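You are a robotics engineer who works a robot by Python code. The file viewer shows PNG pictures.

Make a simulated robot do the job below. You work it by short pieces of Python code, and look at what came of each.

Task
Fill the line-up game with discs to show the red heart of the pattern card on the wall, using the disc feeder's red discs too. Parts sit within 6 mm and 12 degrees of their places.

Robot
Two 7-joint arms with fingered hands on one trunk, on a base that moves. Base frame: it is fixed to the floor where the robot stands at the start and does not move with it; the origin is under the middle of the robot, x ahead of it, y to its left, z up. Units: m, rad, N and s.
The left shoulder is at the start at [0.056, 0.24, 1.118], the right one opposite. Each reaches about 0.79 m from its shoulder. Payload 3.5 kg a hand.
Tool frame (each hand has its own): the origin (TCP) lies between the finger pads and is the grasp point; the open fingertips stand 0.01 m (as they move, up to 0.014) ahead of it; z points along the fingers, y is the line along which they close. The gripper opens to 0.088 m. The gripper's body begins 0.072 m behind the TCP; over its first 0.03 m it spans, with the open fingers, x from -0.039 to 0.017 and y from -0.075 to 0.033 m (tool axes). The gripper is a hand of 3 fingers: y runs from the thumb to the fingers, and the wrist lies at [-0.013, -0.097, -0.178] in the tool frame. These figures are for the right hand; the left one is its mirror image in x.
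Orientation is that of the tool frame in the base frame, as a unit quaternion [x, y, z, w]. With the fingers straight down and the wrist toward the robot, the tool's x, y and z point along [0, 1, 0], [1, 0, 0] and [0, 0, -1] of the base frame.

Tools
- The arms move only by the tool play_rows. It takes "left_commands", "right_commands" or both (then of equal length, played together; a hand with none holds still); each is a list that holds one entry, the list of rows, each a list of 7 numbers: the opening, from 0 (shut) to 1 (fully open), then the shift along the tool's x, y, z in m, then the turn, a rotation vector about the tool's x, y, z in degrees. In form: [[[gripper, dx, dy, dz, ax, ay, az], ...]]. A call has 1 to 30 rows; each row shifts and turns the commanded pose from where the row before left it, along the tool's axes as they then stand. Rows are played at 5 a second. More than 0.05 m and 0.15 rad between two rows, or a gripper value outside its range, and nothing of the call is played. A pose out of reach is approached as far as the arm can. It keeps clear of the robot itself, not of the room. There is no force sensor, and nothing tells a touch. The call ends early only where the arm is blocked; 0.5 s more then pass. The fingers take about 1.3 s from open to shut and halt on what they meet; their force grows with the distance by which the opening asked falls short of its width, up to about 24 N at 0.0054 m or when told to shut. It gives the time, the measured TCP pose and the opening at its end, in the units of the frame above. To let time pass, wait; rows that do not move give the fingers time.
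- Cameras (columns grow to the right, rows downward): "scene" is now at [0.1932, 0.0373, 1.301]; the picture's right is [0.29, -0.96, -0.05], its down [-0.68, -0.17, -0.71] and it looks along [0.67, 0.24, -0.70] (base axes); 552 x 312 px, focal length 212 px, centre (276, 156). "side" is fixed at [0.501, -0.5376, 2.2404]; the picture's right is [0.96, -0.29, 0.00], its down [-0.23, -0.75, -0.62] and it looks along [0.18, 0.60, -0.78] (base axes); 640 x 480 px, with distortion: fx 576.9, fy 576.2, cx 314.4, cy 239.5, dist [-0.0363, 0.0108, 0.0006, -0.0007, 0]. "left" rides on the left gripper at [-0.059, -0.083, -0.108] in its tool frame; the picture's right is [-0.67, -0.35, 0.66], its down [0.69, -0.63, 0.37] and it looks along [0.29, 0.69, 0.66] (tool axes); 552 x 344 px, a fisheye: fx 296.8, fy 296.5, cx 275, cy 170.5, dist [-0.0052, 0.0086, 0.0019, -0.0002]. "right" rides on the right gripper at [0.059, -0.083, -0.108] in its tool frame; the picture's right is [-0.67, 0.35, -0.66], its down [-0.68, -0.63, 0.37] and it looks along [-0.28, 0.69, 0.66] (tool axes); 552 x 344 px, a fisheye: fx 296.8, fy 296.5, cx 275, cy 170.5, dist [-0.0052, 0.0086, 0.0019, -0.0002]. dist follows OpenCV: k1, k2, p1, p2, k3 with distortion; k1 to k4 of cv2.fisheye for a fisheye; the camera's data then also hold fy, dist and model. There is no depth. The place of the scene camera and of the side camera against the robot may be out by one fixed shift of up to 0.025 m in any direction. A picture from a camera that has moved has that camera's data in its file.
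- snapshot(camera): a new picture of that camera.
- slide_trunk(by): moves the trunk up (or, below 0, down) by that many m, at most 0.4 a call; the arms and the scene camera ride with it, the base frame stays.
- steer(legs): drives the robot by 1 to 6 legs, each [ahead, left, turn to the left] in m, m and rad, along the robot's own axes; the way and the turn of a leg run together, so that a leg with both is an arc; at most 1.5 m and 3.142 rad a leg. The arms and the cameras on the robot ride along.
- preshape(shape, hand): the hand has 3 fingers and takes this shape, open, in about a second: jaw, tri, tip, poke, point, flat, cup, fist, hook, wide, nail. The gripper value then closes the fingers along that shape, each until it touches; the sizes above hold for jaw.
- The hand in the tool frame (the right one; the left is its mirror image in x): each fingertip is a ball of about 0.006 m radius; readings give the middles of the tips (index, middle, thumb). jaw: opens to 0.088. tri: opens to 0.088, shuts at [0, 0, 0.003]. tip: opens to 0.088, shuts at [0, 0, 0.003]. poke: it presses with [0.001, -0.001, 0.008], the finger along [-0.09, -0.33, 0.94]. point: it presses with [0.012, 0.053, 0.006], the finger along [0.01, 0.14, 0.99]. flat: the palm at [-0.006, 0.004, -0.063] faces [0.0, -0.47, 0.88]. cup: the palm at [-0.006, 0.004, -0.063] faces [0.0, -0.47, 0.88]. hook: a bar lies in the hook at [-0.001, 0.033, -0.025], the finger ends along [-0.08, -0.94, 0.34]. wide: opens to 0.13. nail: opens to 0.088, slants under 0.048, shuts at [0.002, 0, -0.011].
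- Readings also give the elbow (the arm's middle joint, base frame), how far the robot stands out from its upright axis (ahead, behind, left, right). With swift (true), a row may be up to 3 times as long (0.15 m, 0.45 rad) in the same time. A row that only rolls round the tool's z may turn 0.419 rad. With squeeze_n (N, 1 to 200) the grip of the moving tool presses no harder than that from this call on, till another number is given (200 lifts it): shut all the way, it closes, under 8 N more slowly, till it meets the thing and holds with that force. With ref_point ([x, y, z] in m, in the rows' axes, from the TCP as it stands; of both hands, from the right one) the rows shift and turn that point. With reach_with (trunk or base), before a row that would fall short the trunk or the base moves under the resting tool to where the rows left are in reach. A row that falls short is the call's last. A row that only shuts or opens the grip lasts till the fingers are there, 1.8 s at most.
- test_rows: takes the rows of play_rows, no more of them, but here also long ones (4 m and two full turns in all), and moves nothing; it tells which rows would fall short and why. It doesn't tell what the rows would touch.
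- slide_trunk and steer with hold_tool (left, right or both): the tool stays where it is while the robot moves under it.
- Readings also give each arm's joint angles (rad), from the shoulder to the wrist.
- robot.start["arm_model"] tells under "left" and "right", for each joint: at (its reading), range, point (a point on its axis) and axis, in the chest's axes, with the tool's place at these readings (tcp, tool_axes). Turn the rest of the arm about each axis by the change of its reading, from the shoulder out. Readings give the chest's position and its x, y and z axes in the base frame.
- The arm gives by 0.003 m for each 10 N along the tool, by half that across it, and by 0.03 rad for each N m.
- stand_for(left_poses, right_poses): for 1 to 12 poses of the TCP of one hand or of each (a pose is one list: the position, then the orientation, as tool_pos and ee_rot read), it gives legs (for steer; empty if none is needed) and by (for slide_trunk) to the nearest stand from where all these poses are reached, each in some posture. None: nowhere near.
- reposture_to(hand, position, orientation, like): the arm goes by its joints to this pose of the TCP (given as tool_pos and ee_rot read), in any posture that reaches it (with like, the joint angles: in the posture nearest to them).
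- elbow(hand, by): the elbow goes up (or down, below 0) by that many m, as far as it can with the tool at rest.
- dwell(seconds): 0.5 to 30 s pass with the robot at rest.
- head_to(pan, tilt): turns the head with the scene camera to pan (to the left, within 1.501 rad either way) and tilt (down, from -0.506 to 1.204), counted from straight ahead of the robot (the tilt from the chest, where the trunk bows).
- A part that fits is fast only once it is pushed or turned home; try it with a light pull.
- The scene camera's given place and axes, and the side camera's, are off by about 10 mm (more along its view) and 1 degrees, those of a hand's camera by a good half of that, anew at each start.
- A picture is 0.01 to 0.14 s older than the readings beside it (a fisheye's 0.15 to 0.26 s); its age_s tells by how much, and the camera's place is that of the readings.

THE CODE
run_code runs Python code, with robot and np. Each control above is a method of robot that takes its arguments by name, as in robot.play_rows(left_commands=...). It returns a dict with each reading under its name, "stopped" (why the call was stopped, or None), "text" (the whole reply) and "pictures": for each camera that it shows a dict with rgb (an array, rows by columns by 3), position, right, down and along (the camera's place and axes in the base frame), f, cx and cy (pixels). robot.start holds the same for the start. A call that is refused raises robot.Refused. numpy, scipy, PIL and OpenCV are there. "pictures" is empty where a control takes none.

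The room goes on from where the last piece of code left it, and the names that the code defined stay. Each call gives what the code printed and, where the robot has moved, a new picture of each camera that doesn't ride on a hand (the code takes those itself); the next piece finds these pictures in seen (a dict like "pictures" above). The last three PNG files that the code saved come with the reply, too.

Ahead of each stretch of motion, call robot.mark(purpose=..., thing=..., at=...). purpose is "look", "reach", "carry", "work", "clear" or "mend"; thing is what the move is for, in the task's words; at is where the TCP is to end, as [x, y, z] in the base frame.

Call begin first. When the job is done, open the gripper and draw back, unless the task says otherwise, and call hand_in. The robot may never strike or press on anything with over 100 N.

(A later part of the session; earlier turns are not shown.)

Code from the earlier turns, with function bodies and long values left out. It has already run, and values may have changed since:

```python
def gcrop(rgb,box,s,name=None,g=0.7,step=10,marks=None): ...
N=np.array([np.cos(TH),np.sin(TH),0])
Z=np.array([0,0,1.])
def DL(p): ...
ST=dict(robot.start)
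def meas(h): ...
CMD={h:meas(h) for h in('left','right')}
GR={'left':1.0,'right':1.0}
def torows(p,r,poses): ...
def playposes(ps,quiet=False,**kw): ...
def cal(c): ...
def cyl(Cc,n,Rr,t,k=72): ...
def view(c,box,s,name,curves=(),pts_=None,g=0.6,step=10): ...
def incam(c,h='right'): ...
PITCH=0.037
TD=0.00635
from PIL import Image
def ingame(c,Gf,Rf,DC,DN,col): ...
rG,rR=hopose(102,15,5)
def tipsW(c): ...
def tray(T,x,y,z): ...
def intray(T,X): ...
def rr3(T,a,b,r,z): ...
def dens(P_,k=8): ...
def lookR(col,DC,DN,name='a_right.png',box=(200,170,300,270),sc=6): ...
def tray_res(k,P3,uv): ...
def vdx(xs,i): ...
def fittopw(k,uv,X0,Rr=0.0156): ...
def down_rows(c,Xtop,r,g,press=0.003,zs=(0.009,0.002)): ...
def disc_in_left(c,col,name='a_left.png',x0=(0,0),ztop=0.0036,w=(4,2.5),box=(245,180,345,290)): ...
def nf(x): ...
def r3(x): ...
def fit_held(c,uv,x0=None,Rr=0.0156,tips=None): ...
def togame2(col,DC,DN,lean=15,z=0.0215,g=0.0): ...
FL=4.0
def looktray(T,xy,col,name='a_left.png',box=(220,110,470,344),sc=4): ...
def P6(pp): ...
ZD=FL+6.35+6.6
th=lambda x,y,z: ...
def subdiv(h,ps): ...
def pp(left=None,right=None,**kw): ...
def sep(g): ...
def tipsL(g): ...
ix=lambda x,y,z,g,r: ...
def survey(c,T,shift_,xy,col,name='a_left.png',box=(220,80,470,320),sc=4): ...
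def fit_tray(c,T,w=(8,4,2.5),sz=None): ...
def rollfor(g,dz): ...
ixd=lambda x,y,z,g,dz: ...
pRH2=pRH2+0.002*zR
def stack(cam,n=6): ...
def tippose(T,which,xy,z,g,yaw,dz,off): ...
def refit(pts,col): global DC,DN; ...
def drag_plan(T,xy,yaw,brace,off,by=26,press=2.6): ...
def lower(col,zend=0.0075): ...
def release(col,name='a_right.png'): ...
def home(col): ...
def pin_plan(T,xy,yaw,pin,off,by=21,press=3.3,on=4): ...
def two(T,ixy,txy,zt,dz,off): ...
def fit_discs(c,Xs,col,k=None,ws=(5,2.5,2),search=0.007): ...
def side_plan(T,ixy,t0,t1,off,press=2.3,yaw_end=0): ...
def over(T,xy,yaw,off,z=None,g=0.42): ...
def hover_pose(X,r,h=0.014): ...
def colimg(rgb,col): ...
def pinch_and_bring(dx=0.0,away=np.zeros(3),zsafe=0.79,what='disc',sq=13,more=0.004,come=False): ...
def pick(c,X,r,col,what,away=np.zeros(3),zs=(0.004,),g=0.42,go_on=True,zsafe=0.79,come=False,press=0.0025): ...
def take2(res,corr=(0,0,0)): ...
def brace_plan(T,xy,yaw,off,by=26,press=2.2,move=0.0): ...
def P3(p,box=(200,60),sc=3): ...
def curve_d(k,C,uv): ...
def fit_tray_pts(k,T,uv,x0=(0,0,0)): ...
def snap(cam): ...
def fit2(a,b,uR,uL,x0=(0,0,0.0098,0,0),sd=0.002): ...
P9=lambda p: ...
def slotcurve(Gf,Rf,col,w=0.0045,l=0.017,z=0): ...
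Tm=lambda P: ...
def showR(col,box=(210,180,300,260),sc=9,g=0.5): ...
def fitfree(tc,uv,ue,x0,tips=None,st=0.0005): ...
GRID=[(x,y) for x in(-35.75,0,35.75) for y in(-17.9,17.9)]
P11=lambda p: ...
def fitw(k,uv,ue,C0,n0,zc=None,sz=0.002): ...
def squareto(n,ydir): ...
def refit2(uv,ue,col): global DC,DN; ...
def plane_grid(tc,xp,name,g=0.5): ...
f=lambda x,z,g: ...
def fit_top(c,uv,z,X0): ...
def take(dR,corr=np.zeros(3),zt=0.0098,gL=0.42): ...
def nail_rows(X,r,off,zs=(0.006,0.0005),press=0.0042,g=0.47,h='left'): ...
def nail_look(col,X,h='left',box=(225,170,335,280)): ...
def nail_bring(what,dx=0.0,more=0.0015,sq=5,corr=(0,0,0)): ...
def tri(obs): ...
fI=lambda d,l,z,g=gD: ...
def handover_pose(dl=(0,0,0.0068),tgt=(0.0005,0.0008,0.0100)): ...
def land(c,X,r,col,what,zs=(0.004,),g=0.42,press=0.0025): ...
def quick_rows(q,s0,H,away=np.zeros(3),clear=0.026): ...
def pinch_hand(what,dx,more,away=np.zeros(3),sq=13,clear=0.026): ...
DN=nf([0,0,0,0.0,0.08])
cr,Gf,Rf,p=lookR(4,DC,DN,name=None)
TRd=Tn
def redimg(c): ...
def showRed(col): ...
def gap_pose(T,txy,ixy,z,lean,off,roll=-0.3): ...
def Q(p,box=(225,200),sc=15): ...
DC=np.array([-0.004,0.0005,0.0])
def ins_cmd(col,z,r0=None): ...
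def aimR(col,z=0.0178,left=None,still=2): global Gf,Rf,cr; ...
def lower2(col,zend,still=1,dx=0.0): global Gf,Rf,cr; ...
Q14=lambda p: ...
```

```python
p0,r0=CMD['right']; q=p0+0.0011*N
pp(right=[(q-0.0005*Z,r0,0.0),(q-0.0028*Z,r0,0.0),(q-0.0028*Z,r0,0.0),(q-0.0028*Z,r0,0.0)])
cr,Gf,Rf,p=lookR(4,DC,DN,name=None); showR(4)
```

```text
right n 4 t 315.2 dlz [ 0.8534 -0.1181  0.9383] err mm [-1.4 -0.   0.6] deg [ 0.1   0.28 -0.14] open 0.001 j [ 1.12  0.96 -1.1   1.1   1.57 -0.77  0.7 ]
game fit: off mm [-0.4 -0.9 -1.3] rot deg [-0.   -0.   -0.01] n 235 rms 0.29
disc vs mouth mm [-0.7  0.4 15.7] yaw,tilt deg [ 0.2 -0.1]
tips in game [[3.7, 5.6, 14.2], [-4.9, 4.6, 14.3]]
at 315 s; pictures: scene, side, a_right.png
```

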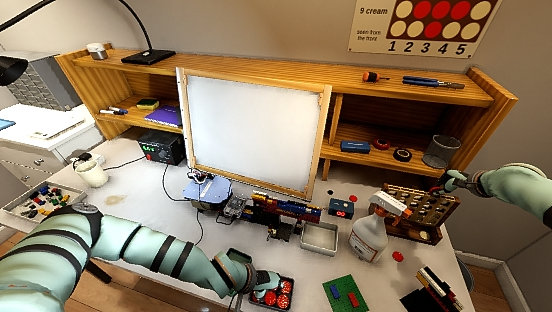

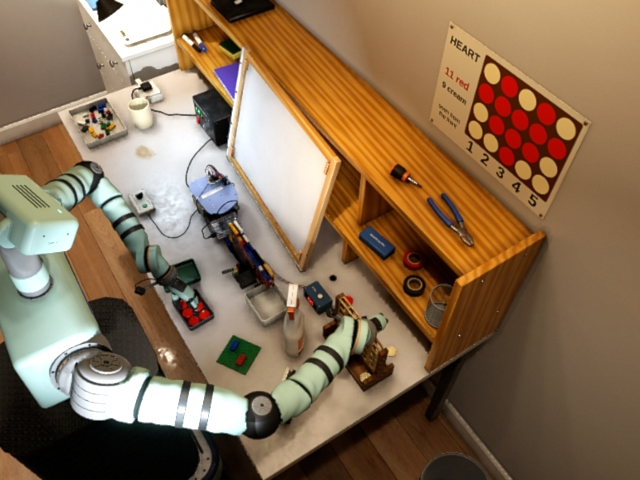

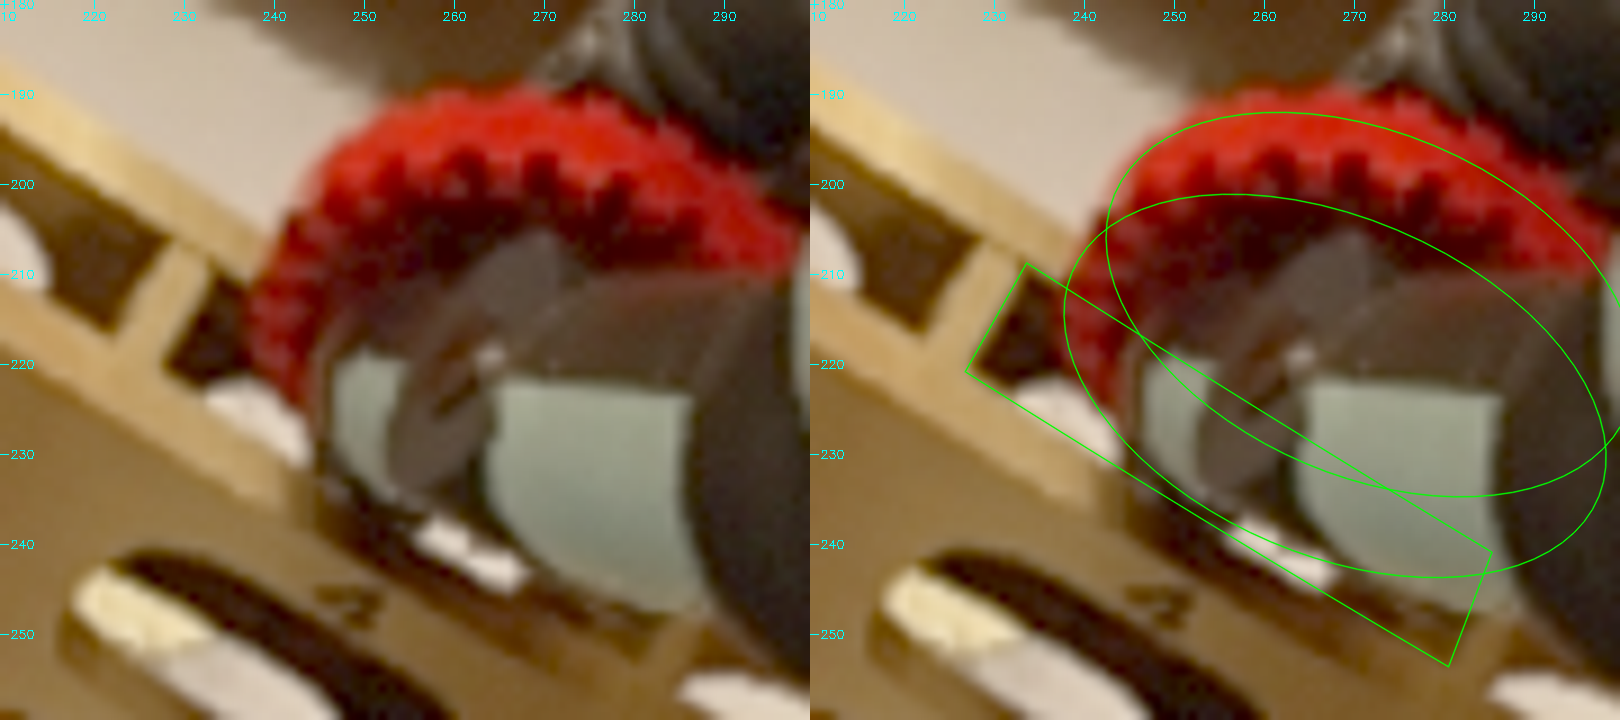

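```python
print(cr['tips']); gcrop(cr['rgb'],(230,185,305,255),13,'a_right.png',g=0.45);
```

```text
[[ 0.0023  0.0056  0.0028]
 [-0.0068 -0.0021 -0.0496]
 [ 0.0013 -0.003   0.0021]]
at 315 s; pictures: a_right.png
```

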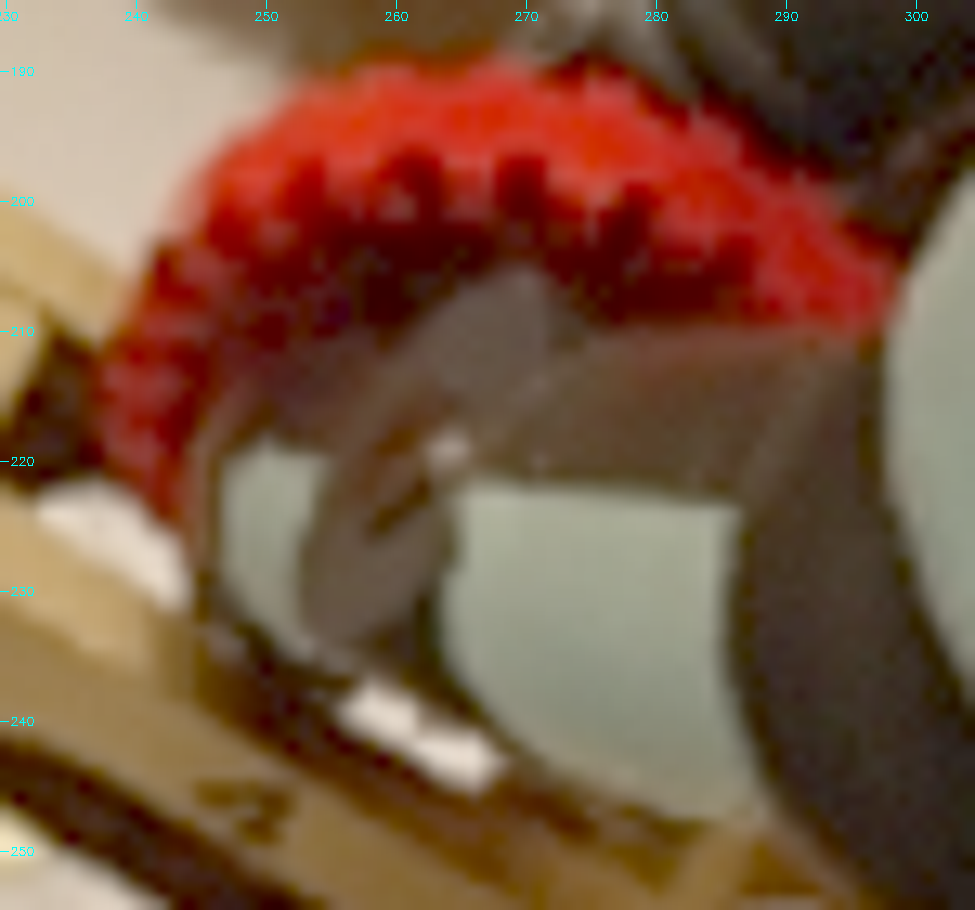

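```python
Q13=lambda p:P9(Q(p,(230,185),13))
uv=Q13([(118,400),(124,330),(150,255),(185,180),(235,130),(300,85),(390,62),(490,60),(600,68),(700,115),(800,178),(890,255),(128,470),(158,520),(185,560),(375,686),(440,728),(500,755)]); ue=Q13([(225,210),(305,175),(415,155),(520,160),(625,190),(730,240)])
for tp_ in(None,cr['tips']):
    so=fitfree(incam(cr),uv,ue,np.r_[DC,DN[0],DN[2]],tips=tp_,st=0.0005); x=so.x; print((x[:3]*1000).round(1),nf(x).round(3),round(so.cost,1),(so.fun*0.5).round(1)); pg,ng=ingame(cr,Gf,Rf,x[:3],nf(x),4)
    cs=[Rf.inv().apply(cr['tp']+cr['tr'].apply(c_)-Gf)-[0,-PITCH,0] for c_ in cyl(x[:3],nf(x),0.0156,0.0062)]; print('lowest points',[(c_[c_[:,2].argmin()]*1000).round(1) for c_ in cs])
DC=x[:3].copy(); DN=nf(x); showR(4,box=(220,180,310,260))
```

```text
[-2.3  3.  -0. ] [0.009 0.985 0.17 ] 8.6 [-0.2 -0.1  0.3  0.5 -0.1  0.1 -0.2 -0.5  0.2 -0.5 -0.5  0.4  0.3 -0.1 -0.  -1.1  0.1  1.   0.1  0.1  0.2  0.4  0.4  0.5]
disc vs mouth mm [ 0.9  0.5 15.6] yaw,tilt deg [ 1.5 -6.9]
lowest points [array([ 2.1,  0.6, -0.2]), array([-4.1,  0.4,  0.5])]
[-2.   2.3 -0.9] [0.007 0.988 0.156] 8.9 [-0.3 -0.2  0.2  0.5 -0.1  0.1 -0.2 -0.5  0.3 -0.5 -0.6  0.3  0.3 -0.1  0.  -1.1  0.   0.9  0.2  0.   0.3  0.5  0.5  0.6  0.1]
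disc vs mouth mm [ 0.2  0.6 16.5] yaw,tilt deg [ 1.2 -6.2]
lowest points [array([1.6, 0.7, 0.7]), array([-4.6,  0.5,  1.4])]
tips in game [[3.7, 5.6, 14.2], [-4.9, 4.6, 14.3]]
at 315 s; pictures: a_right.png
```

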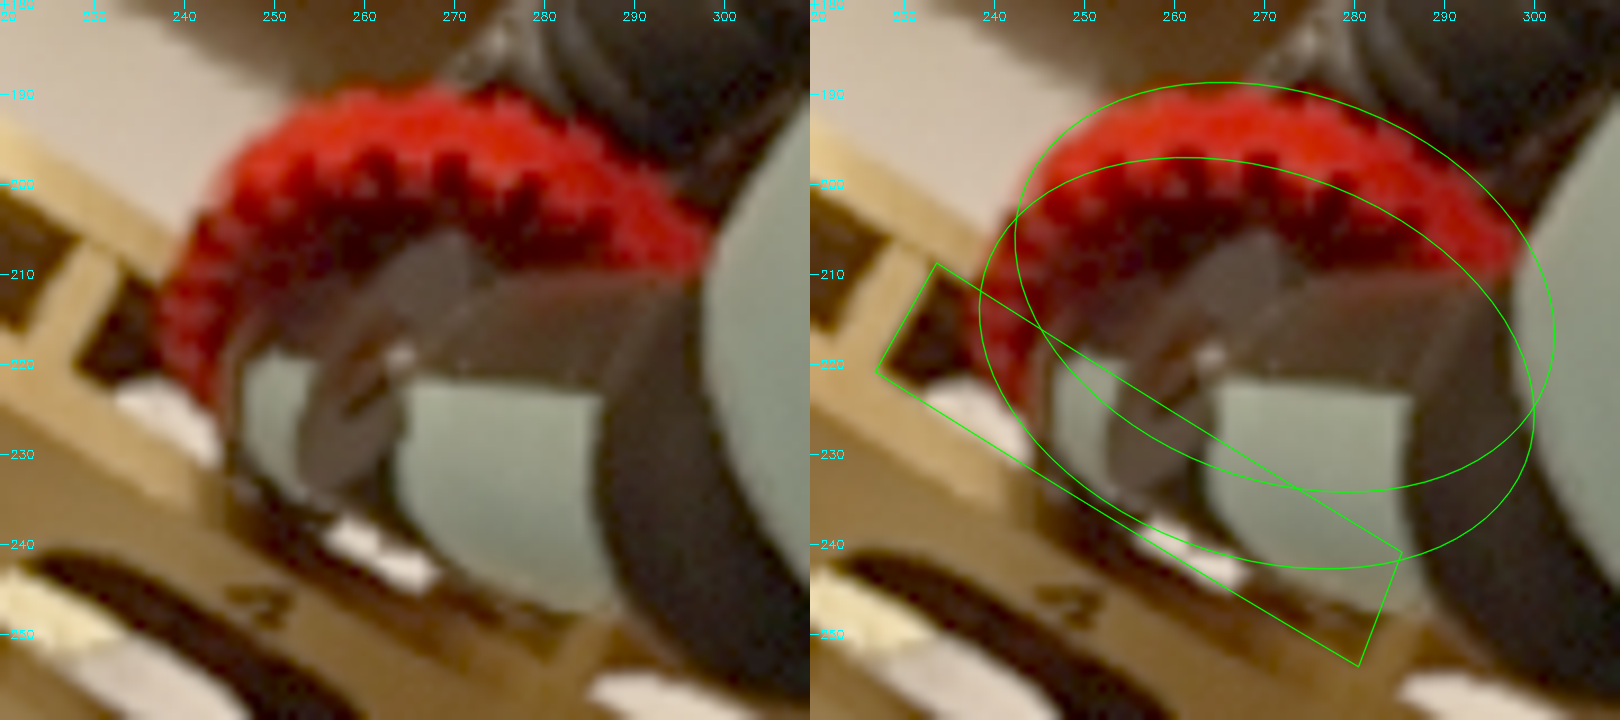

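```python
p0,r0=CMD['right']; q=p0+0.0006*N+0.0028*Z
pp(right=[(q,r0,0.0)]*3)
cr,Gf,Rf,p=lookR(4,DC,DN,name=None); showR(4,box=(220,180,310,260)); print(cr['tips'])
```

```text
right n 3 t 316.1 dlz [ 0.8538 -0.1171  0.9401] err mm [-1.6  0.9 -0.4] deg [ 0.09  0.27 -0.05] open 0.0009 j [ 1.12  0.96 -1.1   1.1   1.57 -0.78  0.7 ]
game fit: off mm [-0.4  0.7 -0.2] rot deg [ 0.03 -0.   -0.08] n 234 rms 0.31
disc vs mouth mm [ 0.6 -0.1 17.2] yaw,tilt deg [ 1.2 -6.2]
tips in game [[4.2, 4.9, 14.9], [-4.5, 4.0, 15.0]]
[[ 0.0023  0.0056  0.0028]
 [-0.0068 -0.0021 -0.0496]
 [ 0.0013 -0.003   0.0021]]
at 316 s; pictures: scene, side, a_right.png
```

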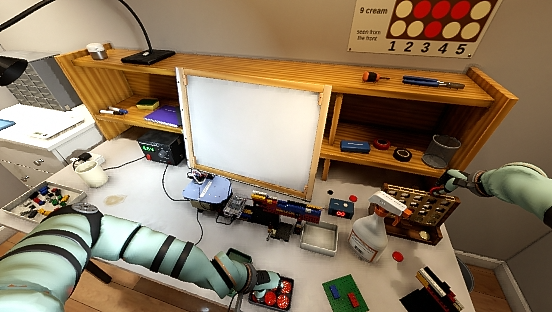

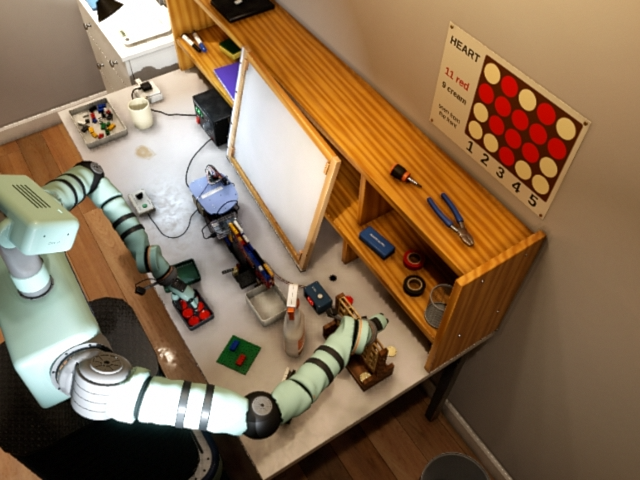

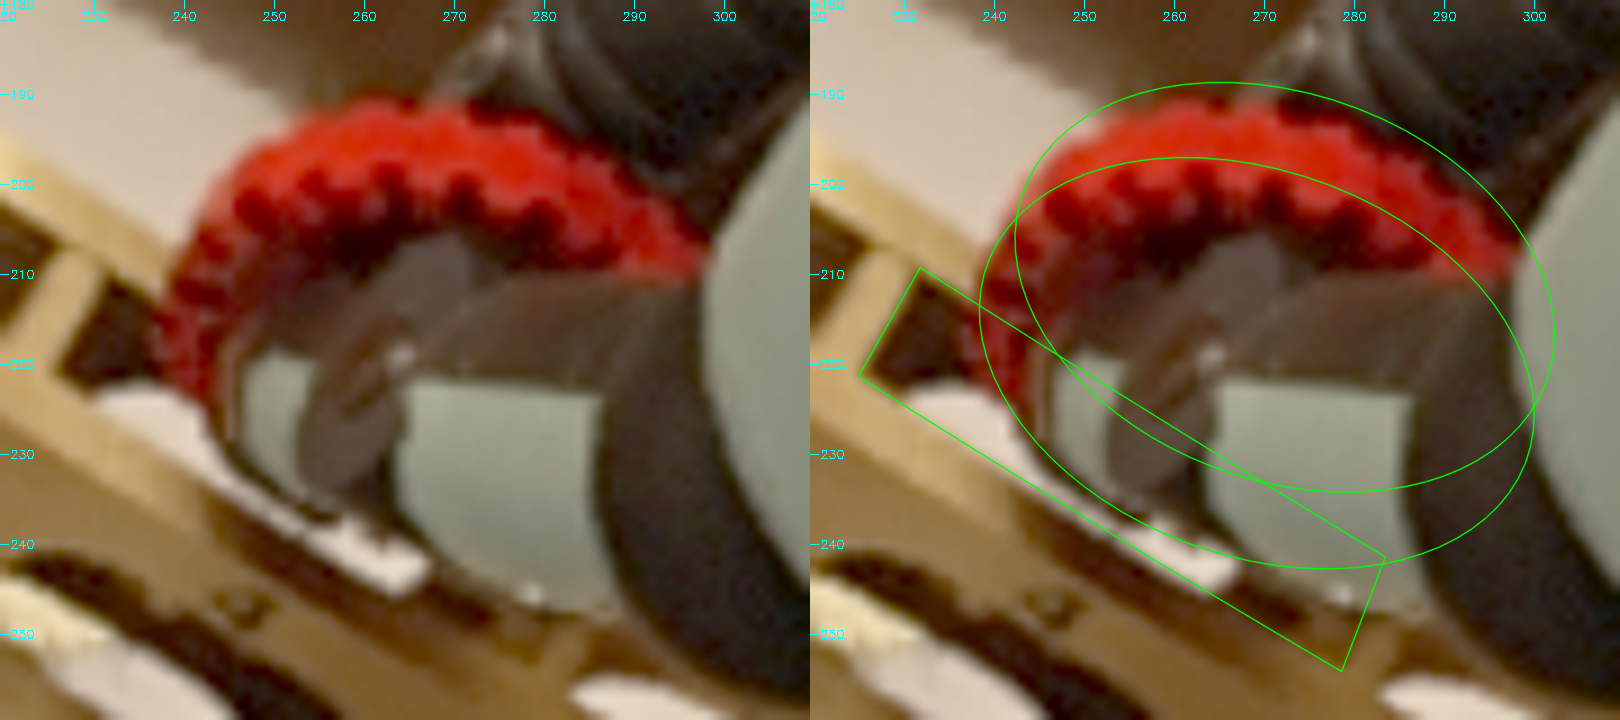

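```python
Q9=lambda p:P9(Q(p,(220,180),9))
uv=Q9([(172,290),(195,230),(230,165),(275,130),(330,110),(380,100),(450,100),(540,120),(610,160),(670,205),(710,250),(167,340),(178,385),(200,420),(360,515),(400,540),(430,556)]); ue=Q9([(205,238),(250,193),(315,175),(390,168),(465,175),(540,200),(610,235)])
def fitshow(uv,ue,col,box=(220,180,310,260),st=0.0005):
    global DC,DN
    for tp_ in(None,cr['tips']):
        so=fitfree(incam(cr),uv,ue,np.r_[DC,DN[0],DN[2]],tips=tp_,st=st); x=so.x; print((x[:3]*1000).round(1),nf(x).round(3),round(so.cost,1),(so.fun*0.5).round(1)); pg,ng=ingame(cr,Gf,Rf,x[:3],nf(x),col)
        cs=[Rf.inv().apply(cr['tp']+cr['tr'].apply(c_)-Gf)-[0,(3-col)*PITCH,0] for c_ in cyl(x[:3],nf(x),0.0156,0.0062)]; print('lowest points',[(c_[c_[:,2].argmin()]*1000).round(1) for c_ in cs])
    DC=x[:3].copy(); DN=nf(x); showR(col,box=box)
fitshow(uv,ue,4)
```

```text
[-3.7  5.4  3.5] [0.077 0.98  0.184] 10.6 [ 0.1 -0.1 -0.1 -0.2 -0.4 -0.2 -0.1  0.  -0.6 -0.2  0.6  0.2  0.4  0.3 -1.5 -0.1  1.   0.1  0.5  0.3  0.3  0.4  0.3  0.4]
disc vs mouth mm [ 3.9 -0.7 12.7] yaw,tilt deg [ 5.5 -6.7]
lowest points [array([ 5.2, -0.6, -3.2]), array([-1. , -1.1, -2.5])]
[-2.5  2.9  0.3] [0.074 0.987 0.141] 14.8 [-0.2 -0.2 -0.3 -0.3 -0.5 -0.2  0.   0.1 -0.6 -0.6 -0.3  0.1  0.4  0.4 -1.6 -0.3  0.6  0.2  0.5  0.5  0.6  0.8  0.7  0.7  0.6]
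disc vs mouth mm [ 1.3 -0.3 16. ] yaw,tilt deg [ 4.7 -4.4]
lowest points [array([ 3.2, -0.1,  0.2]), array([-3. , -0.6,  0.7])]
tips in game [[4.2, 4.9, 14.9], [-4.5, 4.0, 15.0]]
at 316 s; pictures: a_right.png
```

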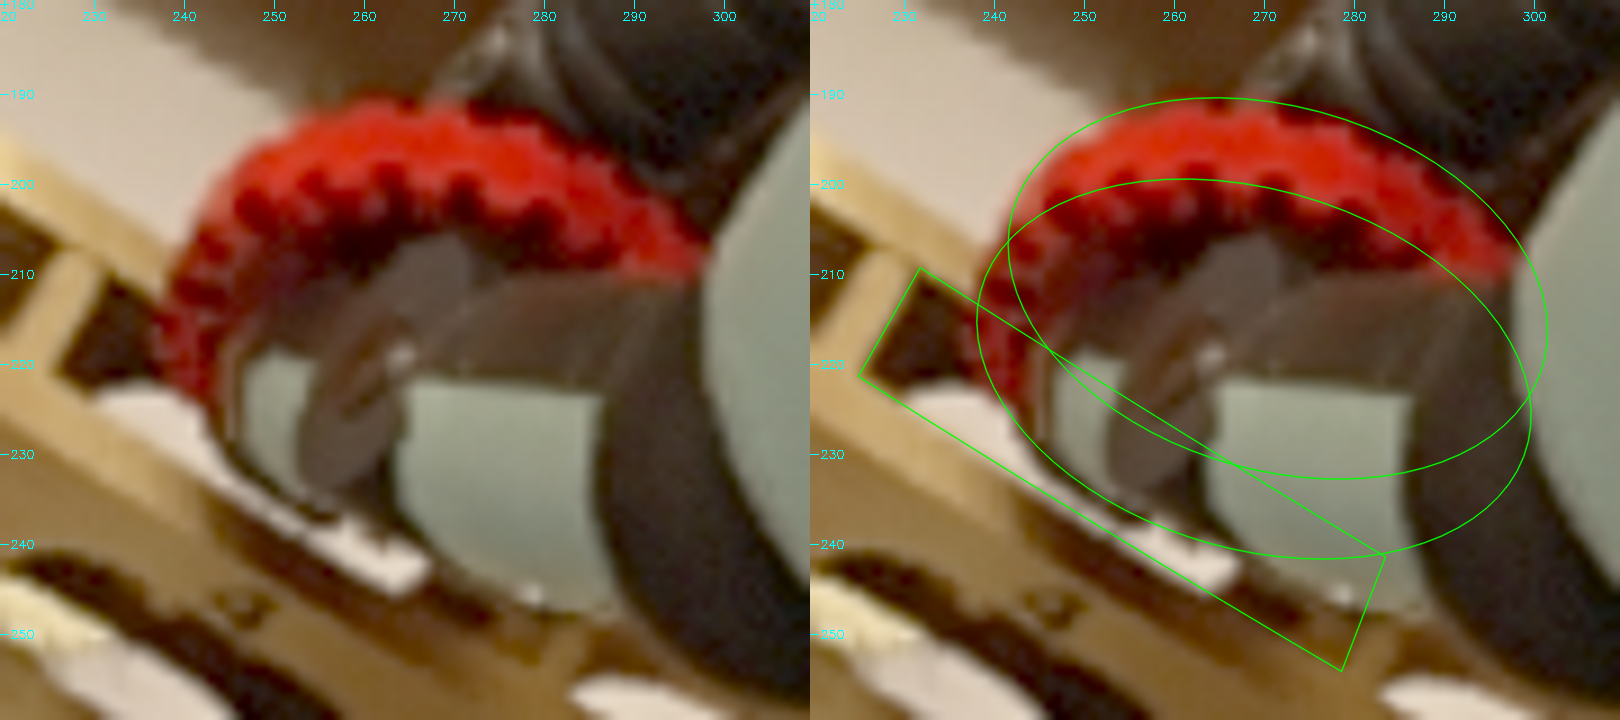

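```python
p0,r0=CMD['right']; robot.mark(purpose='carry',thing='red disc into column 4',at=[float(a) for a in p0-0.006*Z])
pp(right=[(p0-0.002*Z,r0,0.0),(p0-0.004*Z-0.0002*N,r0,0.0)]+[(p0-0.006*Z-0.0004*N,r0,0.0)]*3)
cr,Gf,Rf,p=lookR(4,DC,DN,name=None); showR(4,box=(220,180,310,260)); print(cr['tips'])
```

```text
right n 5 t 317.2 dlz [ 0.8532 -0.1172  0.9343] err mm [-1.7  0.8 -0.2] deg [ 0.11  0.27 -0.21] open 0.001 j [ 1.12  0.95 -1.1   1.09  1.56 -0.77  0.69]
game fit: off mm [-1.5  0.5 -1.4] rot deg [-0.01 -0.    0.  ] n 235 rms 0.29
disc vs mouth mm [ 1.8 -0.1 11.3] yaw,tilt deg [ 4.8 -4.3]
tips in game [[3.0, 4.4, 10.2], [-4.0, 4.1, 10.3]]
[[ 0.0016  0.0039  0.0026]
 [-0.0068 -0.0021 -0.0496]
 [ 0.0013 -0.003   0.0021]]
at 317 s; pictures: scene, side, a_right.png
```

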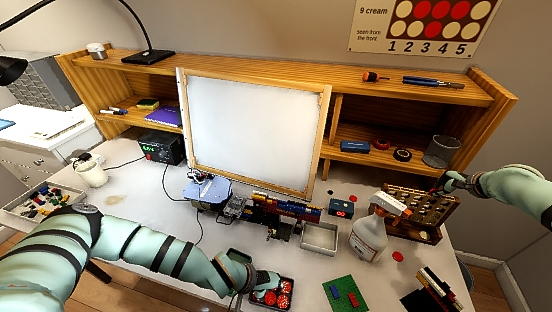

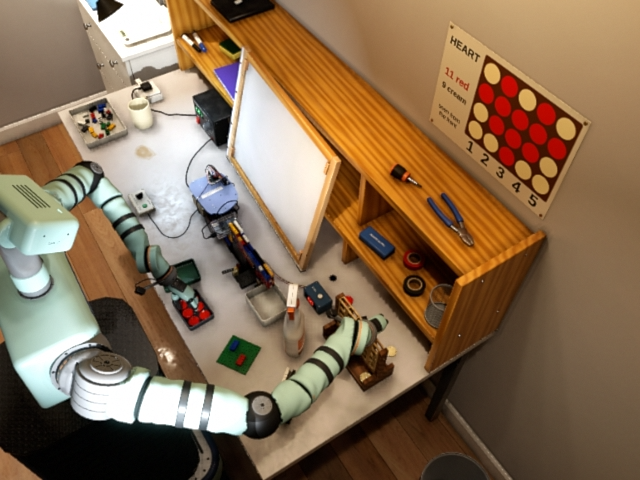

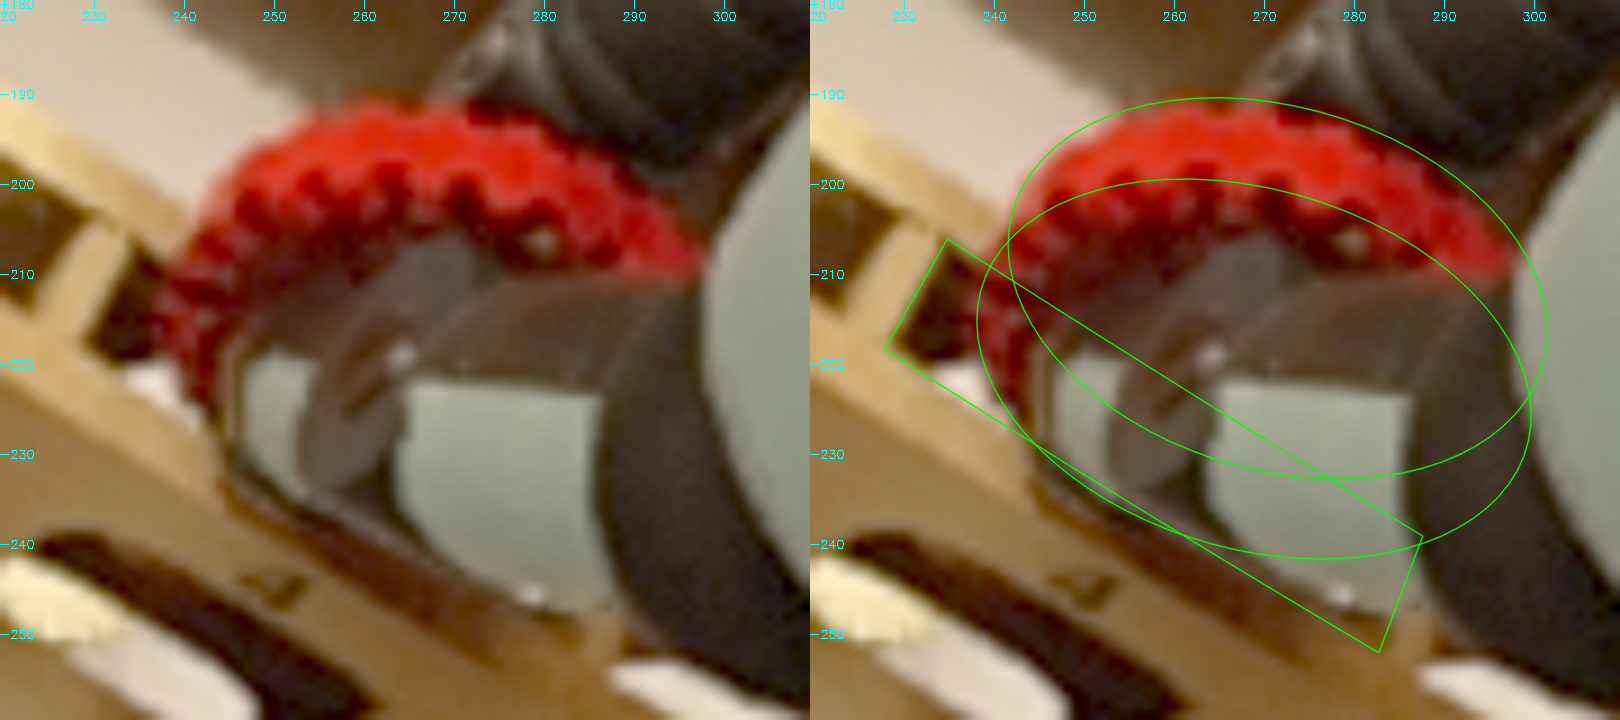

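```python
c=release(4)
cl_=snap('left'); off=CMD['left'][0]-cl_['tp']
Tn,Xs=survey(cl_,TRd,(0,0),GRID,'red',box=(190,90,440,340))
```

```text
game fit: off mm [-1.4  0.3 -0.8] rot deg [ 0.02 -0.01 -0.02] n 232 rms 0.3
tray moved [[1.1, -0.3, 0.0]] 0.2 73
discs [[-37.1, -19.3], [-36.3, 17.7], [1.2, -17.1], [-1.6, 19.2], [33.8, -15.2], [33.6, 17.7]] [19, 46, 15, 30, 20, 14] index, thumb [[-19.5, 2.3, 25.8], [17.2, 29.7, 25.8]] tray at [0.5211 0.2998 0.7405] 108.5
at 319 s; pictures: scene, side, a_right.png, a_left.png
```

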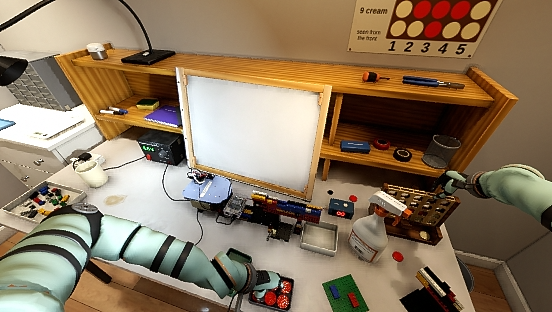

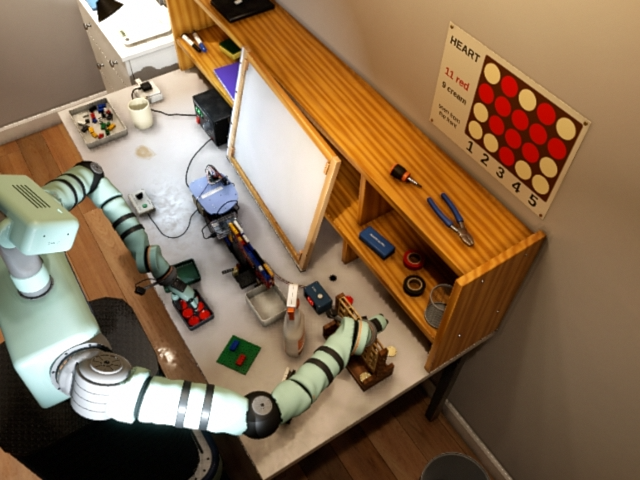

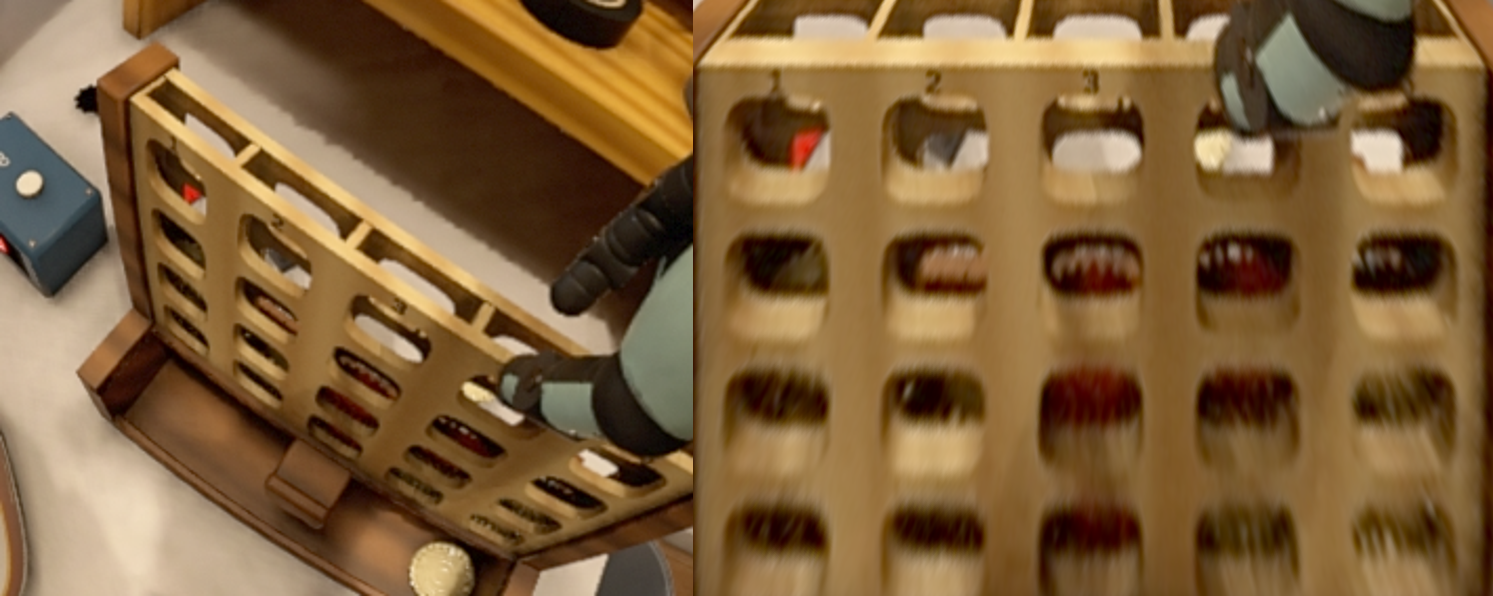

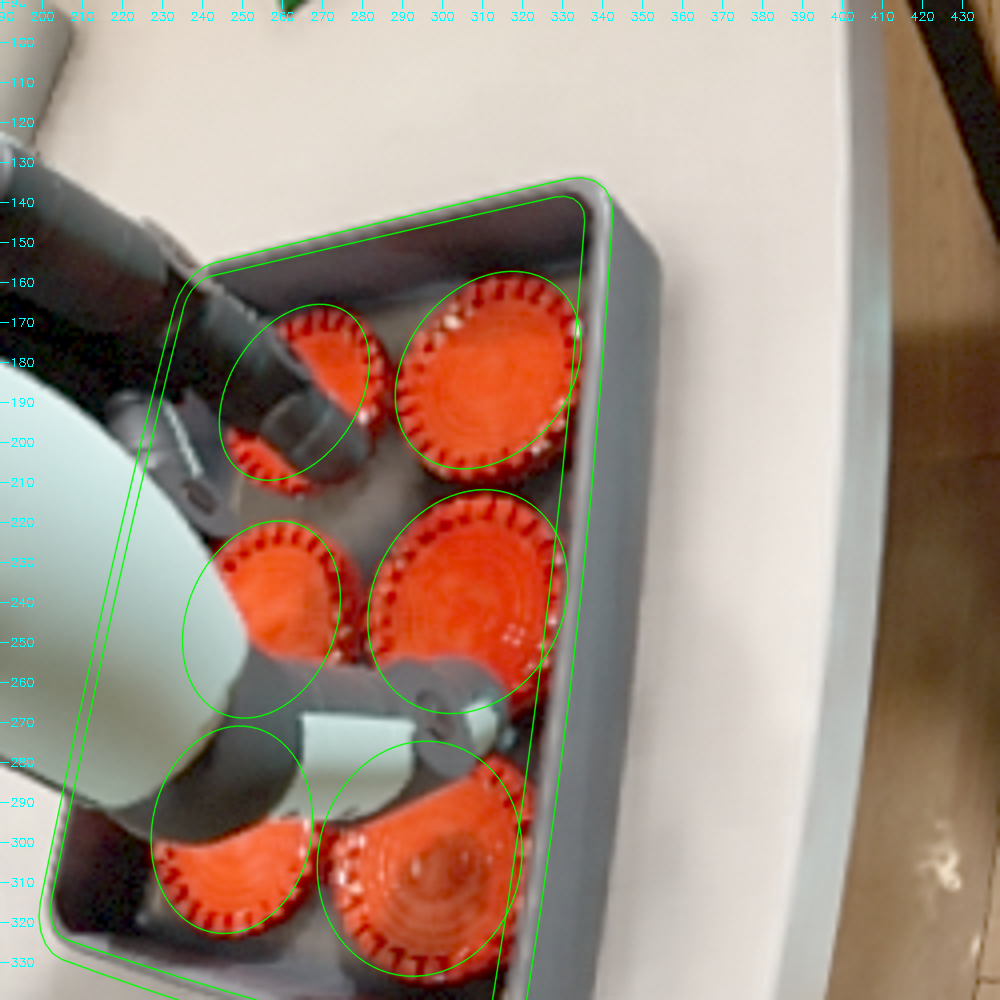

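```python
TRd=Tn; hr=home(4)
robot.mark(purpose='reach',thing='hand-over place for the next red disc',at=[float(a) for a in pRH2])
pp(right=hr+hr[-1:],squeeze_n=10)
cl_=snap('left'); off=CMD['left'][0]-cl_['tp']; print(DL(off)*1000)
Tn,Xs=survey(cl_,TRd,(0,0),GRID,'red',name=None)
nomtips=lambda c,g:np.array([c['tp']+c['tr'].apply(t) for t in tipsL(g)])
print(intray(Tn,nomtips(cl_,GR['left'])))
k=cal(cl_); cv=[cyl(tray(Tn,x,y,FL+3.1),Z,0.0156,TD)[0] for x,y in[(-0.9,18.4),(35.2,19.4),(-36,17.6)]]+[dens(rr3(Tn,55.6,38.2,5,21)),dens(rr3(Tn,59,41.9,7.5,20))]
view(k,(250,150,350,344),6,'a_left.png',curves=cv,g=0.6);
```

```text
right n 18 t 323.0 dlz [0.5817 0.1844 0.8615] err mm [-3.4  2.5  1.4] deg [0.06 0.04 0.15] open 0.0269 j [ 0.72  0.8  -1.21  1.87  1.21 -0.59  2.73]
[-2.0524 -2.5287  3.2924]
tray moved [[0.0, 0.2, 0.0]] -0.1 45
discs [[-37.4, -19.8], [-36.1, 17.7], [1.0, -18.5], [-1.3, 18.1], [34.2, -17.0], [33.4, 19.1]] [15, 49, 14, 26, 19, 15] index, thumb [[-19.3, 2.1, 25.7], [17.3, 29.7, 25.7]] tray at [0.5208 0.2998 0.7405] 108.4
[[-19.3   3.2  24.4]
 [ 16.3  29.3  24.7]]
at 323 s; pictures: scene, side, a_left.png
```

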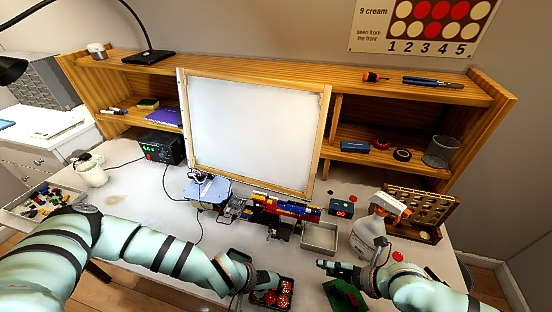

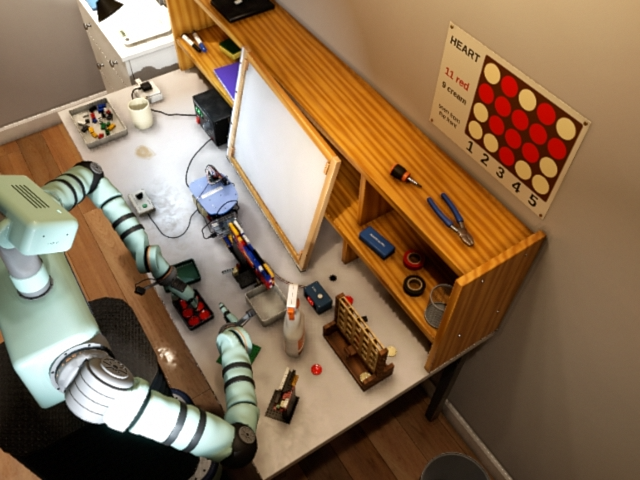

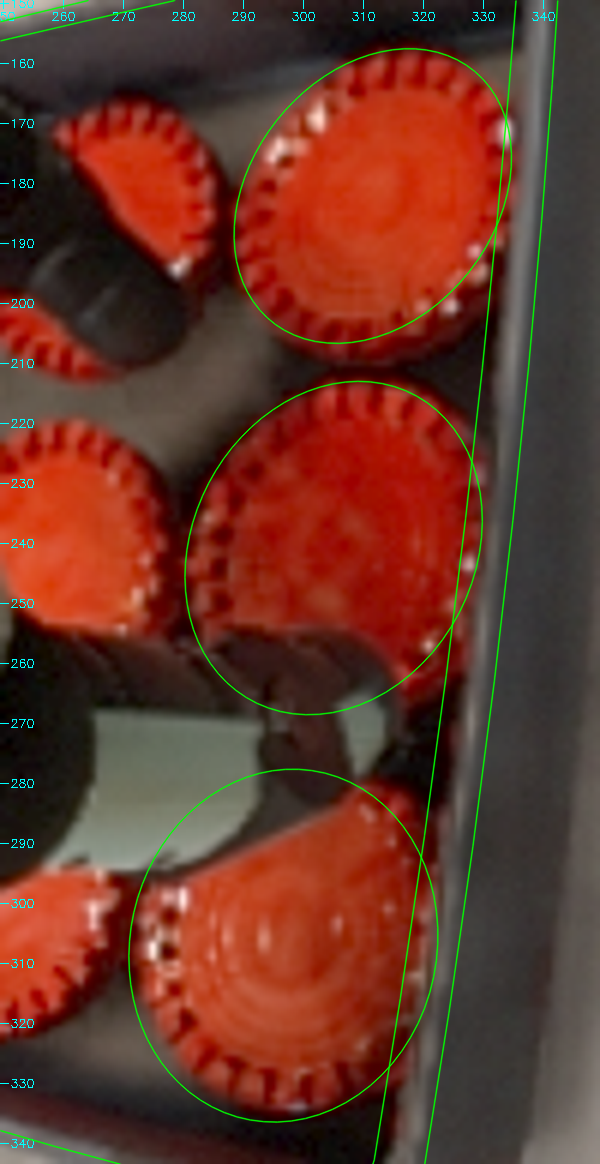

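```python
TRd=Tn; o2=off.copy(); o2[2]=0.0022
f=lambda z:gap_pose(TRd,(16.5,30.7),(-18.3,4.6),z,-5,o2)
rows=[f(ZD+3),f(FL+6.7+3),f(FL+6.7-0.5),f(FL+6.7-2.5),f(FL+6.7-2.5),f(FL+6.7-2.5)]
robot.mark(purpose='reach',thing='red disc in the tray',at=[float(a) for a in rows[-1][0]])
pp(left=rows); c1=snap('left'); x=disc_in_left(c1,'red'); print('blocked',((c1['tp']-CMD['left'][0])[2]+0.0022)*1000)
Tn=fit_tray(c1,TRd,sz=1e-4); print(intray(Tn,tipsW(c1)[[0,2]]))
```

```text
left n 6 t 324.2 dlz [0.5024 0.2973 0.7544] err mm [0.8 2.2 0.4] deg [0.03 0.07 0.01] open 0.0328 j [ 0.79  0.97 -1.58  2.    0.4  -0.63  1.13]
disc in left tool [-1.4  1.4] 20 tips [[0.5, 22.5, 2.2], [0.4, -23.3, 1.9]]
blocked 2.5774120572604957
tray moved [[-1.8, 1.2, 0.0]] 0.5 69
[[-17.5   3.8  11.8]
 [ 19.4  31.   11.9]]
at 324 s; pictures: scene, side, a_left.png
```

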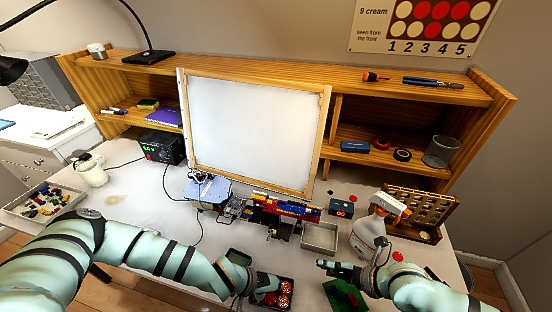

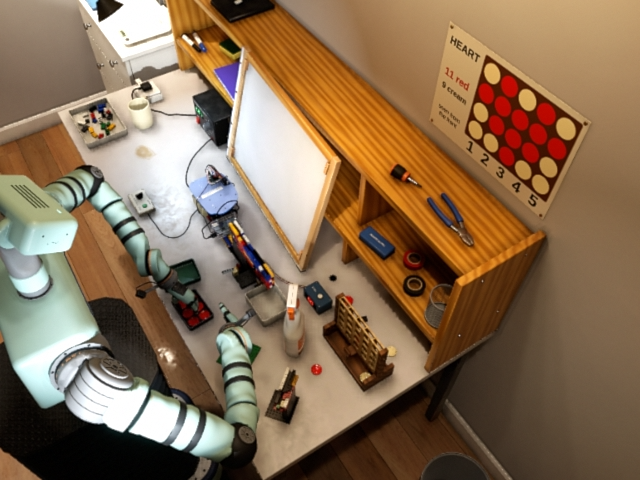

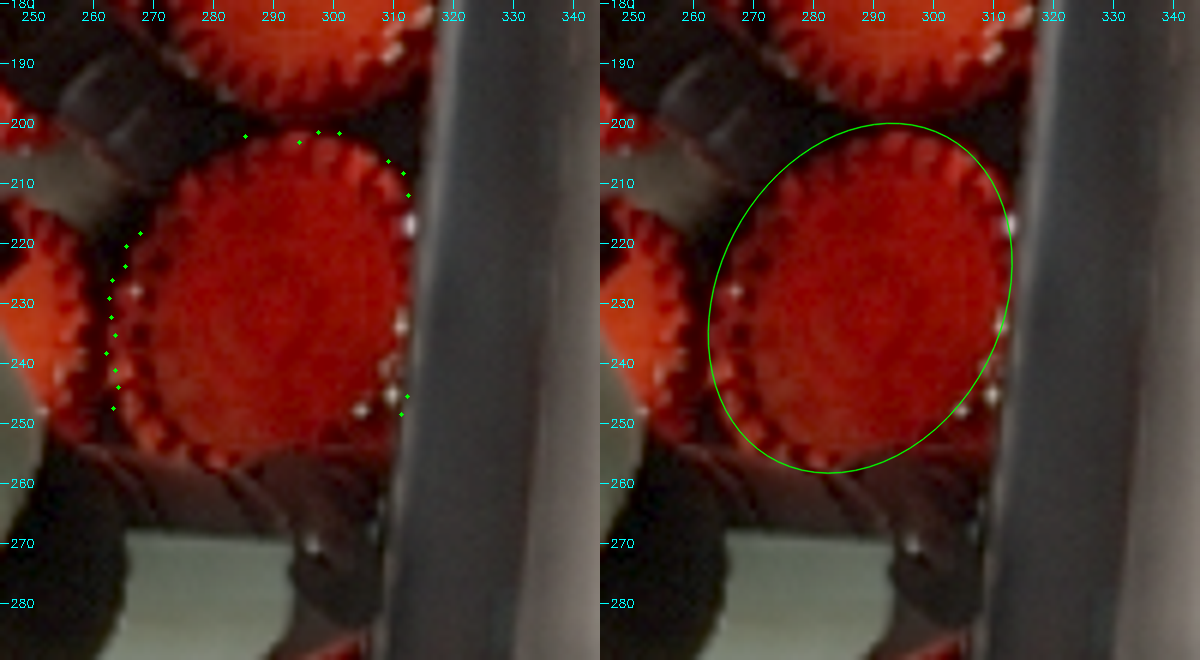

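```python
def pinch_hand(what,dl=(0,0,0.0068),more=0.0042,away=np.zeros(3),sq=13,clear=0.028):
    q0,s0=CMD['left']; q2=q0-more*Z; H=handover_pose(dl)
    ps=quick_rows(q2+0.002*Z,s0,H,away,clear); t=robot.test_rows(left_commands=[torows(*CMD['left'],ps)])
    if 'every row is in reach' not in t['text']: print(t['text']); return
    playposes({'left':[(q0,s0,0.0)]},squeeze_n=sq,quiet=True); print('pinch tips',ST['left_fingertips'][0::2])
    playposes({'left':[(q2,s0,0.0)]},squeeze_n=1,quiet=True); print('pressed tips',ST['left_fingertips'][0::2],'held up',round((meas('left')[0]-q2)[2]*1000,1)); t0=ST['clock']
    robot.mark(purpose='carry',thing=what+' to the right hand',at=[float(a) for a in H])
    pR=CMD['right'][0]; playposes({'left':ps+ps[-1:],'right':[(pR,rR,0.28)]*(len(ps)-1)+[(pR,rR,0.24),(pR,rR,0.0)]})
    tr=np.array(ST['right_fingertips']); print('rows',len(ps),'took',round(ST['clock']-t0,1),'right tips',tr[[0,2]].tolist(),'gap',round((tr[0,1]-tr[2,1])*1000,1))
    a=snap('right'); b=snap('left'); print('left tips',b['tips'][[0,2]].tolist(),'left-borne disc in right tool',(a['tr'].inv().apply(b['tp']+b['tr'].apply(dl)-a['tp'])*1000).round(1))
    Image.fromarray(np.hstack([gcrop(a['rgb'],(205,175,305,275),8,None,g=0.55),gcrop(b['rgb'],(245,190,345,290),8,None,g=0.55)])).save('a_2.png'); return a,b
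TRd=Tn
res=pinch_hand('red disc',dl=(-0.0012,0.0003,0.0072),away=-0.002*TRd[2])
```

```text
pinch tips [[0.0005, 0.0191, 0.0024], [-0.0002, -0.0213, 0.0035]]
pressed tips [[0.0005, 0.0191, 0.0024], [0.0003, -0.0216, 0.0015]] held up 4.4
left n 10 t 329.3 dlz [0.5811 0.1967 0.866 ] err mm [ 1.6  3.1 -2.2] deg [-0.11  0.2  -0.01] open 0.0252 j [ 0.58  0.44 -1.15  2.08  0.35 -1.84  1.94]
right n 10 t 329.3 dlz [0.5826 0.1825 0.8618] err mm [-2.4  0.6  1.7] deg [ 0.08 -0.12  0.14] open 0.0019 j [ 0.72  0.8  -1.21  1.87  1.21 -0.59  2.73]
rows 9 took 3.7 right tips [[0.0016, 0.0072, 0.004], [-0.0002, -0.0067, 0.0012]] gap 13.9
left tips [[-0.0001, 0.0203, 0.0045], [0.0, -0.0212, 0.0033]] left-borne disc in right tool [-0.5  1.4 12.5]
at 329 s; pictures: scene, side, a_2.png
```

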